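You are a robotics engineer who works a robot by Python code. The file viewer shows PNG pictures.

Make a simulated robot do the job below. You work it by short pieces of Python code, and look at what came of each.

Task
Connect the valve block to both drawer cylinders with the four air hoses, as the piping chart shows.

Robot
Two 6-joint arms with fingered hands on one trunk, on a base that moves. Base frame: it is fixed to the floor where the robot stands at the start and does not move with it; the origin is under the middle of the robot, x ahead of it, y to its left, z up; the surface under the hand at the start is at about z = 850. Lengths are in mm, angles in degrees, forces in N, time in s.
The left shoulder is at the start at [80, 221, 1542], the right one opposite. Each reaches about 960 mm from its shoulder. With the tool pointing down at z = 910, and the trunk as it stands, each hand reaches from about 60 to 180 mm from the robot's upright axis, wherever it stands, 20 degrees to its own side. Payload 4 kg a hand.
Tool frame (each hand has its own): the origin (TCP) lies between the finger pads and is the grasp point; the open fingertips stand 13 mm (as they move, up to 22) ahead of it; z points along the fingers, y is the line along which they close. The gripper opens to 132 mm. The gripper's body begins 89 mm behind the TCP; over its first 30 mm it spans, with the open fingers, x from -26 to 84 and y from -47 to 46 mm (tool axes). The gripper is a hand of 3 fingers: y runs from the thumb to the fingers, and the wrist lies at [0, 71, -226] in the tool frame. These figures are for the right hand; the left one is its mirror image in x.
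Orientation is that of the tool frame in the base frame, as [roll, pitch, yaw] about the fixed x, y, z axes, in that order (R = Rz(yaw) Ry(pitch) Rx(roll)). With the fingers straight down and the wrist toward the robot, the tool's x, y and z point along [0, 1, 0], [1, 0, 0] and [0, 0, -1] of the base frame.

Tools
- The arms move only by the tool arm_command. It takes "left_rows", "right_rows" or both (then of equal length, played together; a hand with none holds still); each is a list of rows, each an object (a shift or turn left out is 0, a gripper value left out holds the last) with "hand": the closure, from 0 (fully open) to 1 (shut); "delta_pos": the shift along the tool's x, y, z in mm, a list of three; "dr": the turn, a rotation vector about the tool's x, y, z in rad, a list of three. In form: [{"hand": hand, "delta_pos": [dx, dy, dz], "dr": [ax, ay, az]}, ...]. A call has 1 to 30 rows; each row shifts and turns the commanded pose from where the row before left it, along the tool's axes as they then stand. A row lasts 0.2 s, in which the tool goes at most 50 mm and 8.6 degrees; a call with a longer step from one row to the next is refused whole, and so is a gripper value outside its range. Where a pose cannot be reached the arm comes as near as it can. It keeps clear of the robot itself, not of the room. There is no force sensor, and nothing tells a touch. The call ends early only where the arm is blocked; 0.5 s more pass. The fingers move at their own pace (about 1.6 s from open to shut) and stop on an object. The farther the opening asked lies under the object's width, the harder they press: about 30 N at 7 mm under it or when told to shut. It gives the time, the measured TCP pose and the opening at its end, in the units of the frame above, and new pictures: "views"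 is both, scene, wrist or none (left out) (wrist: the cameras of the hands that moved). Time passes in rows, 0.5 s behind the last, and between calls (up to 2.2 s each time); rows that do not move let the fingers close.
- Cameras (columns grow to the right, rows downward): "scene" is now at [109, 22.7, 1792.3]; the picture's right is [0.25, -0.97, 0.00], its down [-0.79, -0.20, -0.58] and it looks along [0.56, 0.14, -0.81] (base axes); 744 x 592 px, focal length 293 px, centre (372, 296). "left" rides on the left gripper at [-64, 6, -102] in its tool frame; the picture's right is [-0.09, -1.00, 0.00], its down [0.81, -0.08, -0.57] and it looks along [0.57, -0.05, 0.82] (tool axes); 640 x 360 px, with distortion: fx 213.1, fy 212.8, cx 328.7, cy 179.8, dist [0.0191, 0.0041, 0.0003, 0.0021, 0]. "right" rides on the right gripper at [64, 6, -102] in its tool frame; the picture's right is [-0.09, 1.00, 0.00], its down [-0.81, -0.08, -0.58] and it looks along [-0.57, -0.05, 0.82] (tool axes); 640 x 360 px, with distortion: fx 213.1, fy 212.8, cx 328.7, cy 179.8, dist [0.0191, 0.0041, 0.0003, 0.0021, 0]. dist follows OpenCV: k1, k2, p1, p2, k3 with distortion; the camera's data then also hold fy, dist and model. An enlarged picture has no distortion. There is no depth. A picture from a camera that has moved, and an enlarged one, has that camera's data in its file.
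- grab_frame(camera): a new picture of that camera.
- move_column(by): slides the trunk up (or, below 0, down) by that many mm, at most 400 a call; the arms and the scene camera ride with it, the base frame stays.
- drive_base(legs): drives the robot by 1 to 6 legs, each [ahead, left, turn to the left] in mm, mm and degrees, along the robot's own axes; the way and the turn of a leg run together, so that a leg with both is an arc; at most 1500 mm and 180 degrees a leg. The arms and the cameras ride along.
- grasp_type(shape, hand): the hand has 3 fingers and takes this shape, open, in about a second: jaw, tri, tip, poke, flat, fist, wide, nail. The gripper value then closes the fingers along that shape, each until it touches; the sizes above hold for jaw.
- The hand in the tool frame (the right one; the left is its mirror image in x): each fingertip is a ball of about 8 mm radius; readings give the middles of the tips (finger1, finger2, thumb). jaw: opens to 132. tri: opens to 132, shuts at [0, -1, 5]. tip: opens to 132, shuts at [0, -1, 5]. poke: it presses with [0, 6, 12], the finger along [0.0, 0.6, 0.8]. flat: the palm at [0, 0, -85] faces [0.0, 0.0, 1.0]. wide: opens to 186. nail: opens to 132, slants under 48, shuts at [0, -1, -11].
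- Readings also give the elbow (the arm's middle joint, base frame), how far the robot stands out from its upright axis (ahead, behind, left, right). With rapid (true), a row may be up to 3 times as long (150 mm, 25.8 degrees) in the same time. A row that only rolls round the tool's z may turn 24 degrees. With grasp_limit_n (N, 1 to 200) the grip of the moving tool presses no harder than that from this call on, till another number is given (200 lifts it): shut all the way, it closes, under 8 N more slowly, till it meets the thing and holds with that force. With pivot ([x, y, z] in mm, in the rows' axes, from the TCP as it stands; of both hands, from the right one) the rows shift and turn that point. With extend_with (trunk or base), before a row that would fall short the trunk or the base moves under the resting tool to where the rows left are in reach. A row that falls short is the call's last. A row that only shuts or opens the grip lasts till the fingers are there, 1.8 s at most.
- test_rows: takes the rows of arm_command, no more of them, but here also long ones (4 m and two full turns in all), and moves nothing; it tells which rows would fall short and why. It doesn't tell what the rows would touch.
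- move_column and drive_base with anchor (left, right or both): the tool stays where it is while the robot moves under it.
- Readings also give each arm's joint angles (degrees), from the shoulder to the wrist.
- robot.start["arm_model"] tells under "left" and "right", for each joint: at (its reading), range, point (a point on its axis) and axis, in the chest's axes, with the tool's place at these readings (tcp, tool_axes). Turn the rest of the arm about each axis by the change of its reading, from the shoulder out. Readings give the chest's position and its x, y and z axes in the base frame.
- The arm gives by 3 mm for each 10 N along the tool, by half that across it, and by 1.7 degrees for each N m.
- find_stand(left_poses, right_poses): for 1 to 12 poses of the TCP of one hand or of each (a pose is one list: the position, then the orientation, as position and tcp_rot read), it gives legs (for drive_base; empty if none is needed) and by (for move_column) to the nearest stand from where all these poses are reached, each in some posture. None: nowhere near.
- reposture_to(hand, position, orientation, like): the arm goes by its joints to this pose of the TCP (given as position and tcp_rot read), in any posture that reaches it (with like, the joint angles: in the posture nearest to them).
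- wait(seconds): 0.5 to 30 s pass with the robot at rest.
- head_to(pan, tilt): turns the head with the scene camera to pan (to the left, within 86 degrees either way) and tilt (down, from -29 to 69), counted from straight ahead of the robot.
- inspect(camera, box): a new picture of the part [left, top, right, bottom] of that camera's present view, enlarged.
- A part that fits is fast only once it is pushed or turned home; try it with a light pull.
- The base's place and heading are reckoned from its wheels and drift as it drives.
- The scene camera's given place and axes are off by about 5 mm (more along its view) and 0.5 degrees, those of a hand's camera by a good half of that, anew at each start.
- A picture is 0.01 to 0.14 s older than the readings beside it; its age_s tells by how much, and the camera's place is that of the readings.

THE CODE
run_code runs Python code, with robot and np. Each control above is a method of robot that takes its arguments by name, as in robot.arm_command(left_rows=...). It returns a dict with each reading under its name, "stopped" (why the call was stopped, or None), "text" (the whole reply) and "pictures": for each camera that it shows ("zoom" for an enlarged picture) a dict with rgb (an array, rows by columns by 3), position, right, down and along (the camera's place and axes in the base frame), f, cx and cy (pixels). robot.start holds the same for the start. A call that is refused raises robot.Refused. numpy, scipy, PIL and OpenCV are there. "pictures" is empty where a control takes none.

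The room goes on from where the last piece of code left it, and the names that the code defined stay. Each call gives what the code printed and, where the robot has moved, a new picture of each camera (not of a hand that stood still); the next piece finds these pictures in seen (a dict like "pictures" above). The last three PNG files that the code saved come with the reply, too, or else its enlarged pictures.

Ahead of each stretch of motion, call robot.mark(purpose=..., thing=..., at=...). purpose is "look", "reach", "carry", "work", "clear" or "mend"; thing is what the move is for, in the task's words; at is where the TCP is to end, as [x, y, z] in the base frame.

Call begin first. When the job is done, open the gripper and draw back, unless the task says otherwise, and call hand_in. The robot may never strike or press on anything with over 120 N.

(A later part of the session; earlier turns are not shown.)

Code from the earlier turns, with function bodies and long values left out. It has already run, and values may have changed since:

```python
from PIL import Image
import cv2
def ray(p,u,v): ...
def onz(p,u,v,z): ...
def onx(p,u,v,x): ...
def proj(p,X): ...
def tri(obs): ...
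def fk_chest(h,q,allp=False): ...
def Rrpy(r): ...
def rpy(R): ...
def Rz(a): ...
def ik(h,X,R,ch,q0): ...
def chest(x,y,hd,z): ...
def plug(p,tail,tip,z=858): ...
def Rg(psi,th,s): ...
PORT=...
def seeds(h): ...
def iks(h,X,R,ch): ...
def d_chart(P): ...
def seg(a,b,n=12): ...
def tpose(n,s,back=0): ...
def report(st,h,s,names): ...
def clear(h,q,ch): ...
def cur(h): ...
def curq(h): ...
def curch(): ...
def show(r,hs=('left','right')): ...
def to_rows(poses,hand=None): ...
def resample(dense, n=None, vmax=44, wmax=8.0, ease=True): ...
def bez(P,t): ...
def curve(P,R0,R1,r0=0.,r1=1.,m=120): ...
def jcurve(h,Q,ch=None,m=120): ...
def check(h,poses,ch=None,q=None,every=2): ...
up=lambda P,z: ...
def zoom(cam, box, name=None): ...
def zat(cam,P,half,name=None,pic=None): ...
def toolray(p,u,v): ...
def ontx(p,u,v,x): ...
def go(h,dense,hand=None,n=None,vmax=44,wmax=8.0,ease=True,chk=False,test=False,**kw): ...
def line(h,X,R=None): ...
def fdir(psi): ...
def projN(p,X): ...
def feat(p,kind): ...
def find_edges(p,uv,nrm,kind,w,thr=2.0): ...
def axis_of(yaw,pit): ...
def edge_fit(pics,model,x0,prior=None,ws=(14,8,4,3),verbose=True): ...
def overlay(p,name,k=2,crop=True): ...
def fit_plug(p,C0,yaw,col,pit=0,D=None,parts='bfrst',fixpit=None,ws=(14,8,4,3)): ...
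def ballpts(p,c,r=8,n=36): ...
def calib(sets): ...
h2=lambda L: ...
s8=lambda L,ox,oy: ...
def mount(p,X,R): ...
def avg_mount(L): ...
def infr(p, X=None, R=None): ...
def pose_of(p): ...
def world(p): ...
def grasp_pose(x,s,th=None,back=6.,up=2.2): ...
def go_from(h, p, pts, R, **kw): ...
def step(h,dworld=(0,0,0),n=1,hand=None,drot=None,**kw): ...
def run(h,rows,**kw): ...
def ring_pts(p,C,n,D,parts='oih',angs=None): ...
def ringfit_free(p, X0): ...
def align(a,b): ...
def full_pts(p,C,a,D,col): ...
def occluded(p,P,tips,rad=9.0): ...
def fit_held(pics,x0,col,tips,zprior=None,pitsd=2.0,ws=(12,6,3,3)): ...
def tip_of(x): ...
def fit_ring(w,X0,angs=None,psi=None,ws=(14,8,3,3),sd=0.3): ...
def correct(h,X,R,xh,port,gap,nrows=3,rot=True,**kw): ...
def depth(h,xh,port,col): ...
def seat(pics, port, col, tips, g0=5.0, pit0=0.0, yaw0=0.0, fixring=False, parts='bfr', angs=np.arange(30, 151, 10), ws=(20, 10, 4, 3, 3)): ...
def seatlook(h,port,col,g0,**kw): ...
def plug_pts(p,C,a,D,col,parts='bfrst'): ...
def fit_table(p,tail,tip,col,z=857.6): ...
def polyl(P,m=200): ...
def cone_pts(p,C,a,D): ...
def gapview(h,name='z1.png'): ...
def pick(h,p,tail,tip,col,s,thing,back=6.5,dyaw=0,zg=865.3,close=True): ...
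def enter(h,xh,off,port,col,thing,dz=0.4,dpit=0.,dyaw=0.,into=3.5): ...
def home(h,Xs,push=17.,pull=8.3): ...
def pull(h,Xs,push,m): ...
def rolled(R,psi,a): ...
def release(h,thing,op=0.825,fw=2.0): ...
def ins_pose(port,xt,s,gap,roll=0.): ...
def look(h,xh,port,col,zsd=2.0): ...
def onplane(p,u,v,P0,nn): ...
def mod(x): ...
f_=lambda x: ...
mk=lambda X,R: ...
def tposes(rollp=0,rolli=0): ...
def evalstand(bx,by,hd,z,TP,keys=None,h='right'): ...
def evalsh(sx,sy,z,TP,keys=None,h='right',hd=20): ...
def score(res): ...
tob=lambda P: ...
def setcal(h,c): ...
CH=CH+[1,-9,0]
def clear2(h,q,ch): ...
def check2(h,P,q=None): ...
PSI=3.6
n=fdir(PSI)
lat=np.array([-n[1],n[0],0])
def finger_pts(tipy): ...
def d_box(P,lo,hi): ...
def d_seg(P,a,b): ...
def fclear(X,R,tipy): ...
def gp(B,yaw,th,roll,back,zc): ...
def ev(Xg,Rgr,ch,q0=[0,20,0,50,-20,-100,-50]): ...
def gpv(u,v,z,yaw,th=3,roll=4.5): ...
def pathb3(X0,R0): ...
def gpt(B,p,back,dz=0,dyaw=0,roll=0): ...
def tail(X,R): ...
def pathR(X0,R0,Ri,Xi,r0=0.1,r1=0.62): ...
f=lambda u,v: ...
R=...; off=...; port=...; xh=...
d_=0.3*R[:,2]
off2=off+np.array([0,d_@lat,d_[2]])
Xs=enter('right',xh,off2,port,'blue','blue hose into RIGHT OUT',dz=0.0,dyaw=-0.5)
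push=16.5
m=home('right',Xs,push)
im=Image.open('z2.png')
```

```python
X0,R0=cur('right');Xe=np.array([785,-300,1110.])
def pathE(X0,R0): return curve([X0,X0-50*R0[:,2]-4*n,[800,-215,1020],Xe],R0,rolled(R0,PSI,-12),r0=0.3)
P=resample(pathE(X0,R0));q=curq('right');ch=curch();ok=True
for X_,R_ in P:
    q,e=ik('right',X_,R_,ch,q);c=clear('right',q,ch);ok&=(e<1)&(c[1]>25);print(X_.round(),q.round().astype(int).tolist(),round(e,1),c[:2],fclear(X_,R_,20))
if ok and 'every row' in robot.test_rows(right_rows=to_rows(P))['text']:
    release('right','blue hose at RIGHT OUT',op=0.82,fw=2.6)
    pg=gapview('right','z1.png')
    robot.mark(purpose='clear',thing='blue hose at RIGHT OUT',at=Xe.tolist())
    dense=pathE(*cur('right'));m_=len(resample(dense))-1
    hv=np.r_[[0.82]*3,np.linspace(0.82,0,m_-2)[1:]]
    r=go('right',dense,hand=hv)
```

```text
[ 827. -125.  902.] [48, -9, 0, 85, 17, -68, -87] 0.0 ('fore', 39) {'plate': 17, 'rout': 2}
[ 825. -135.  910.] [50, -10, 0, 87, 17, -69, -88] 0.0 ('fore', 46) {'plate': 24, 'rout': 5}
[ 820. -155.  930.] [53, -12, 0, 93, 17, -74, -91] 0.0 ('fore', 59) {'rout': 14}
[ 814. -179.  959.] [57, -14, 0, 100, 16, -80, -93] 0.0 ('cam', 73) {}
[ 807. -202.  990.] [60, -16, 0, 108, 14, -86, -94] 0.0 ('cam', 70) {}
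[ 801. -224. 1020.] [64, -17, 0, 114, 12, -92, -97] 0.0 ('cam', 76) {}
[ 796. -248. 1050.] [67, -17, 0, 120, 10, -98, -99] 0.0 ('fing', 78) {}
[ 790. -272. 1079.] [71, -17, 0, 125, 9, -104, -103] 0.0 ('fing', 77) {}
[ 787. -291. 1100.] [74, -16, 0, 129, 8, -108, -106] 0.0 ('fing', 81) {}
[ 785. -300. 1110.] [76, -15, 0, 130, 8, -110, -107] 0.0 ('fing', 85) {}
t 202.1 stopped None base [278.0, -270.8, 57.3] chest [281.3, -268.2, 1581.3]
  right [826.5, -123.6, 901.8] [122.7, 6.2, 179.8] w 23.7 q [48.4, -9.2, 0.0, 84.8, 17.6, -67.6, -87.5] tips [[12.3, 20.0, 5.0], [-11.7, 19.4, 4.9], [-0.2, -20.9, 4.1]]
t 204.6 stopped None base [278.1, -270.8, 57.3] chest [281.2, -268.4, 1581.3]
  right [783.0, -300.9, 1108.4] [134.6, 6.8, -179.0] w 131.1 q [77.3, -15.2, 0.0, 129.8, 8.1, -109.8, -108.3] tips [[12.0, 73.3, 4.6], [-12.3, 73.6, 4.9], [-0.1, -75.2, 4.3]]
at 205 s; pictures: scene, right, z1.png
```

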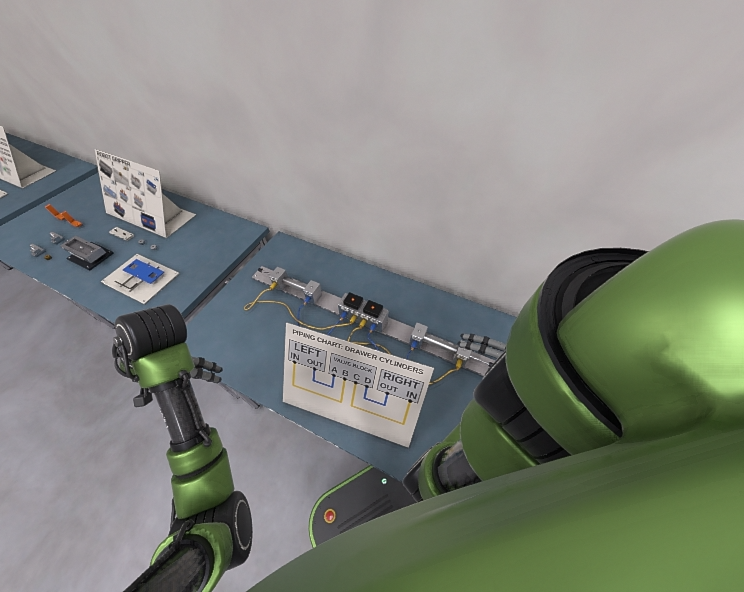

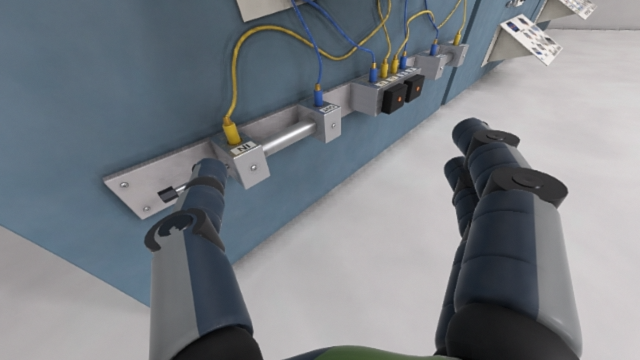

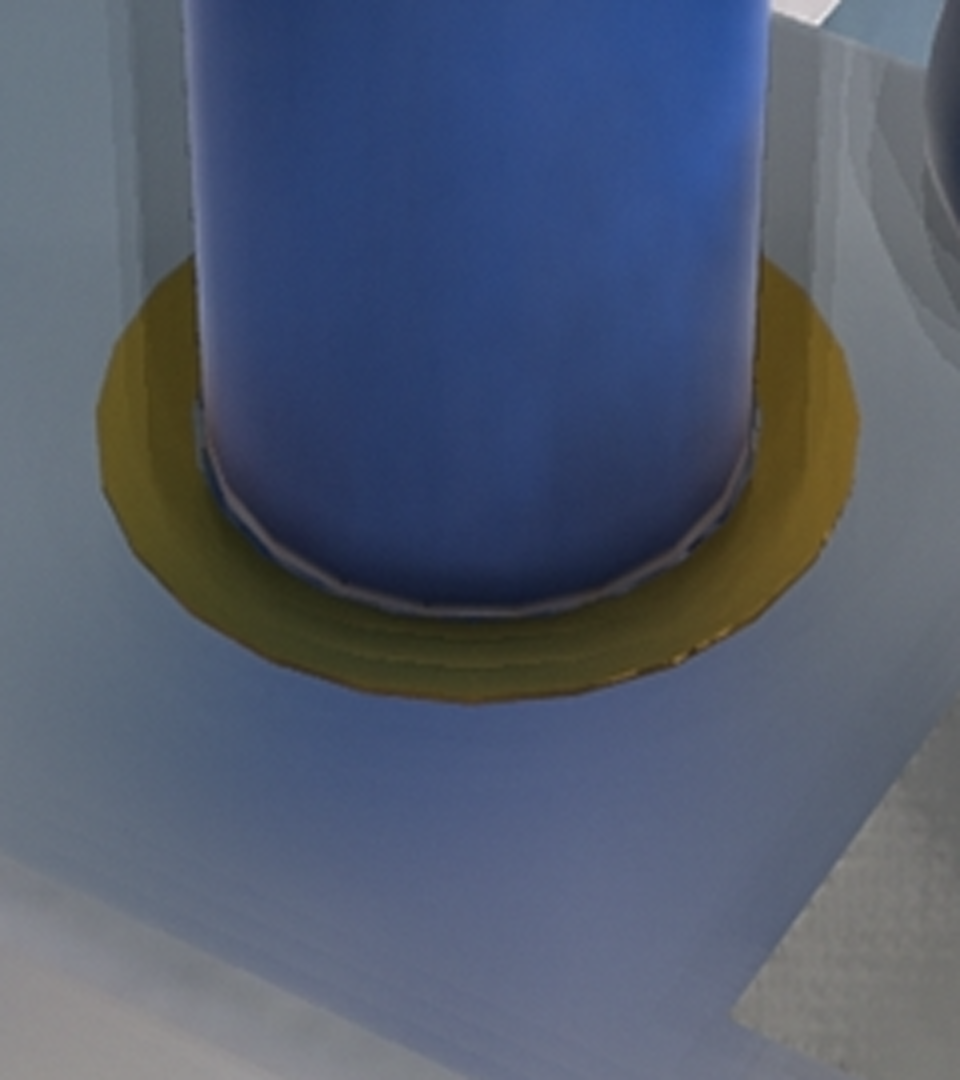

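```python
def big(cam,box,name):
    p=zoom(cam,box);Image.fromarray(cv2.resize(p['rgb'],None,fx=2,fy=2,interpolation=cv2.INTER_CUBIC)).save(name);return p
zs=big('scene',[235,250,485,449],'s.png')
big('right',[195,0,485,163],'z1.png')
big('right',[205,82,345,161],'z2.png')
print('chart corners',onz(zs,*proj(zs,CH[0]),851),projN(zs,CH)*2)
```

```text
chart corners [464.52 174.   851.  ] [[ 299.16  915.15]
 [1055.94 1177.94]
 [1195.09  705.49]
 [ 310.88  446.65]]
at 205 s; pictures: s.png, z1.png, z2.png
```

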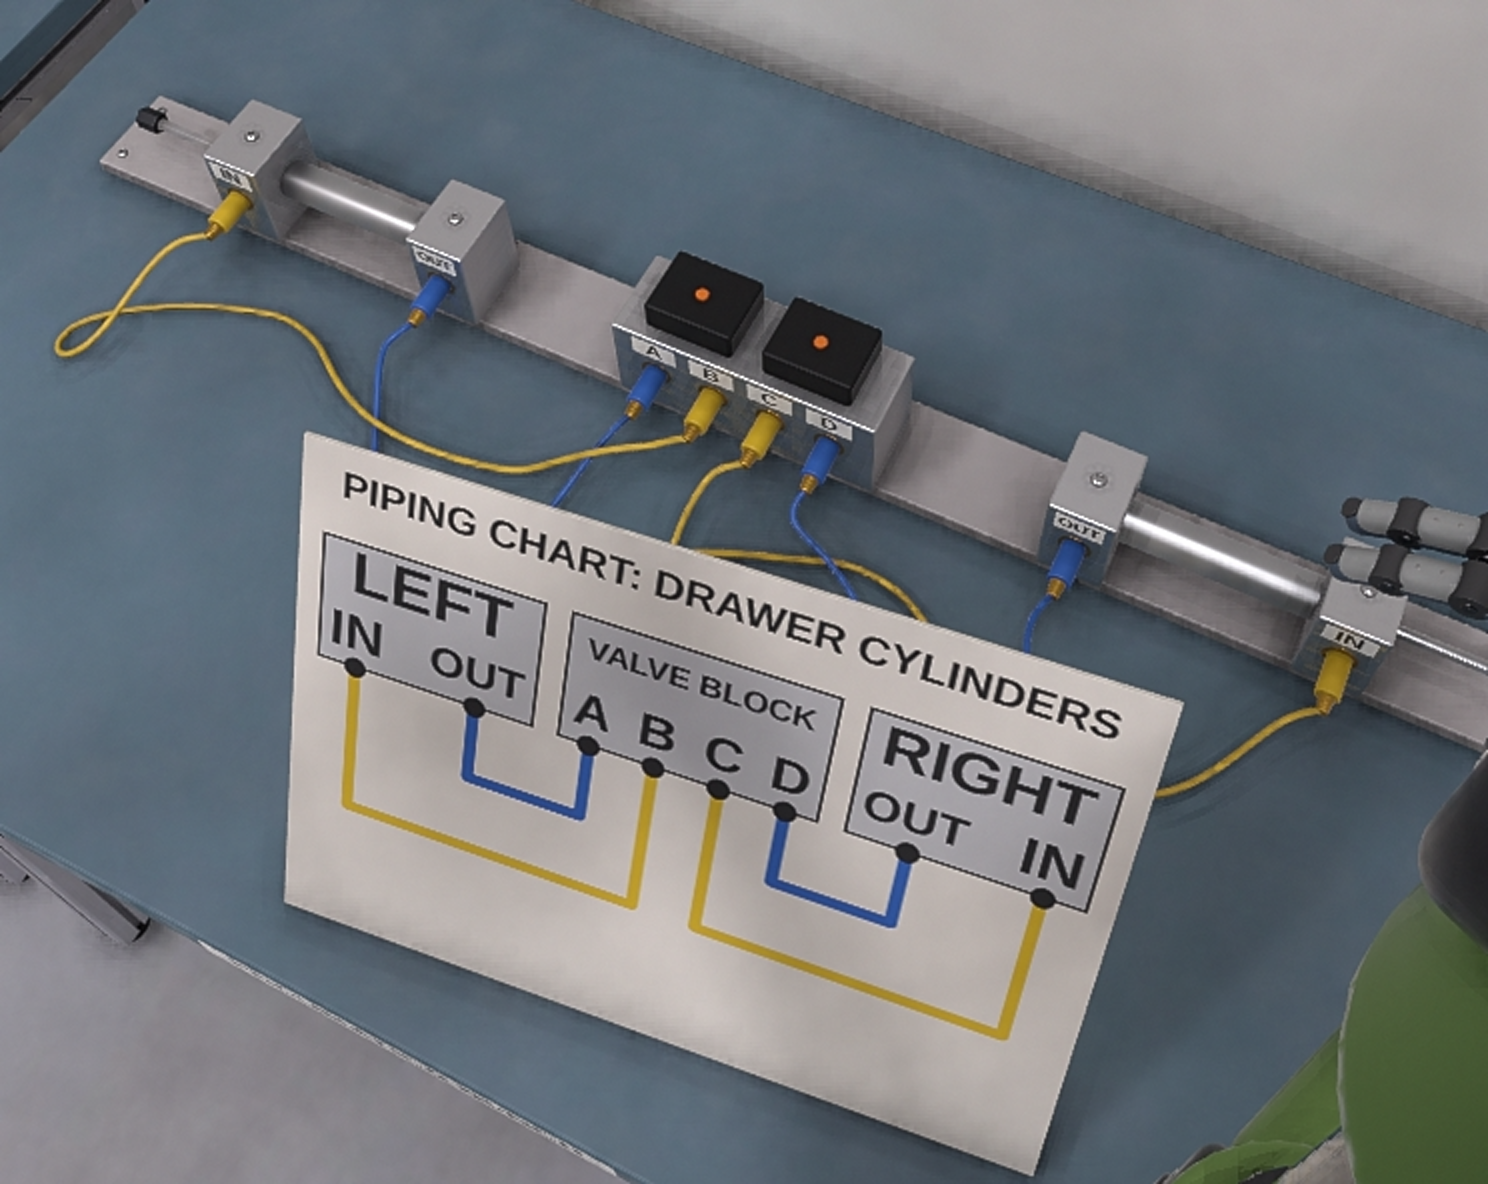

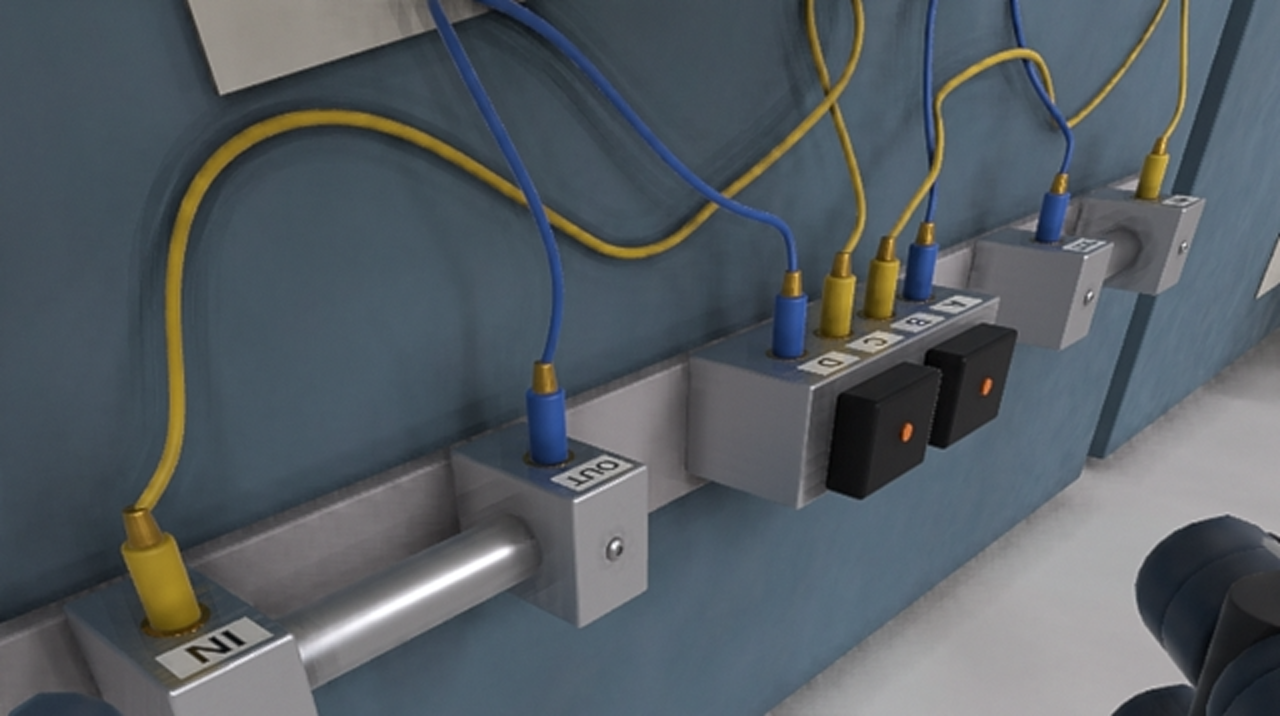

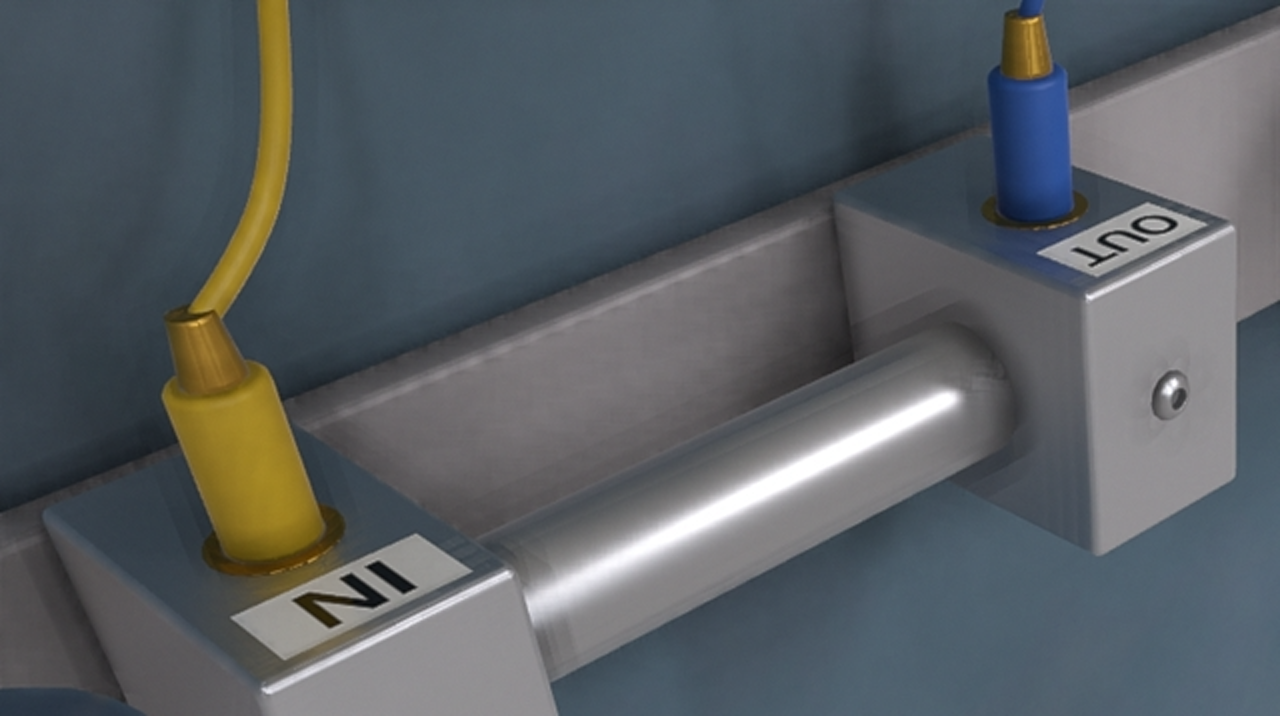

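Request:
hand_in()

```text
Handed in.
```

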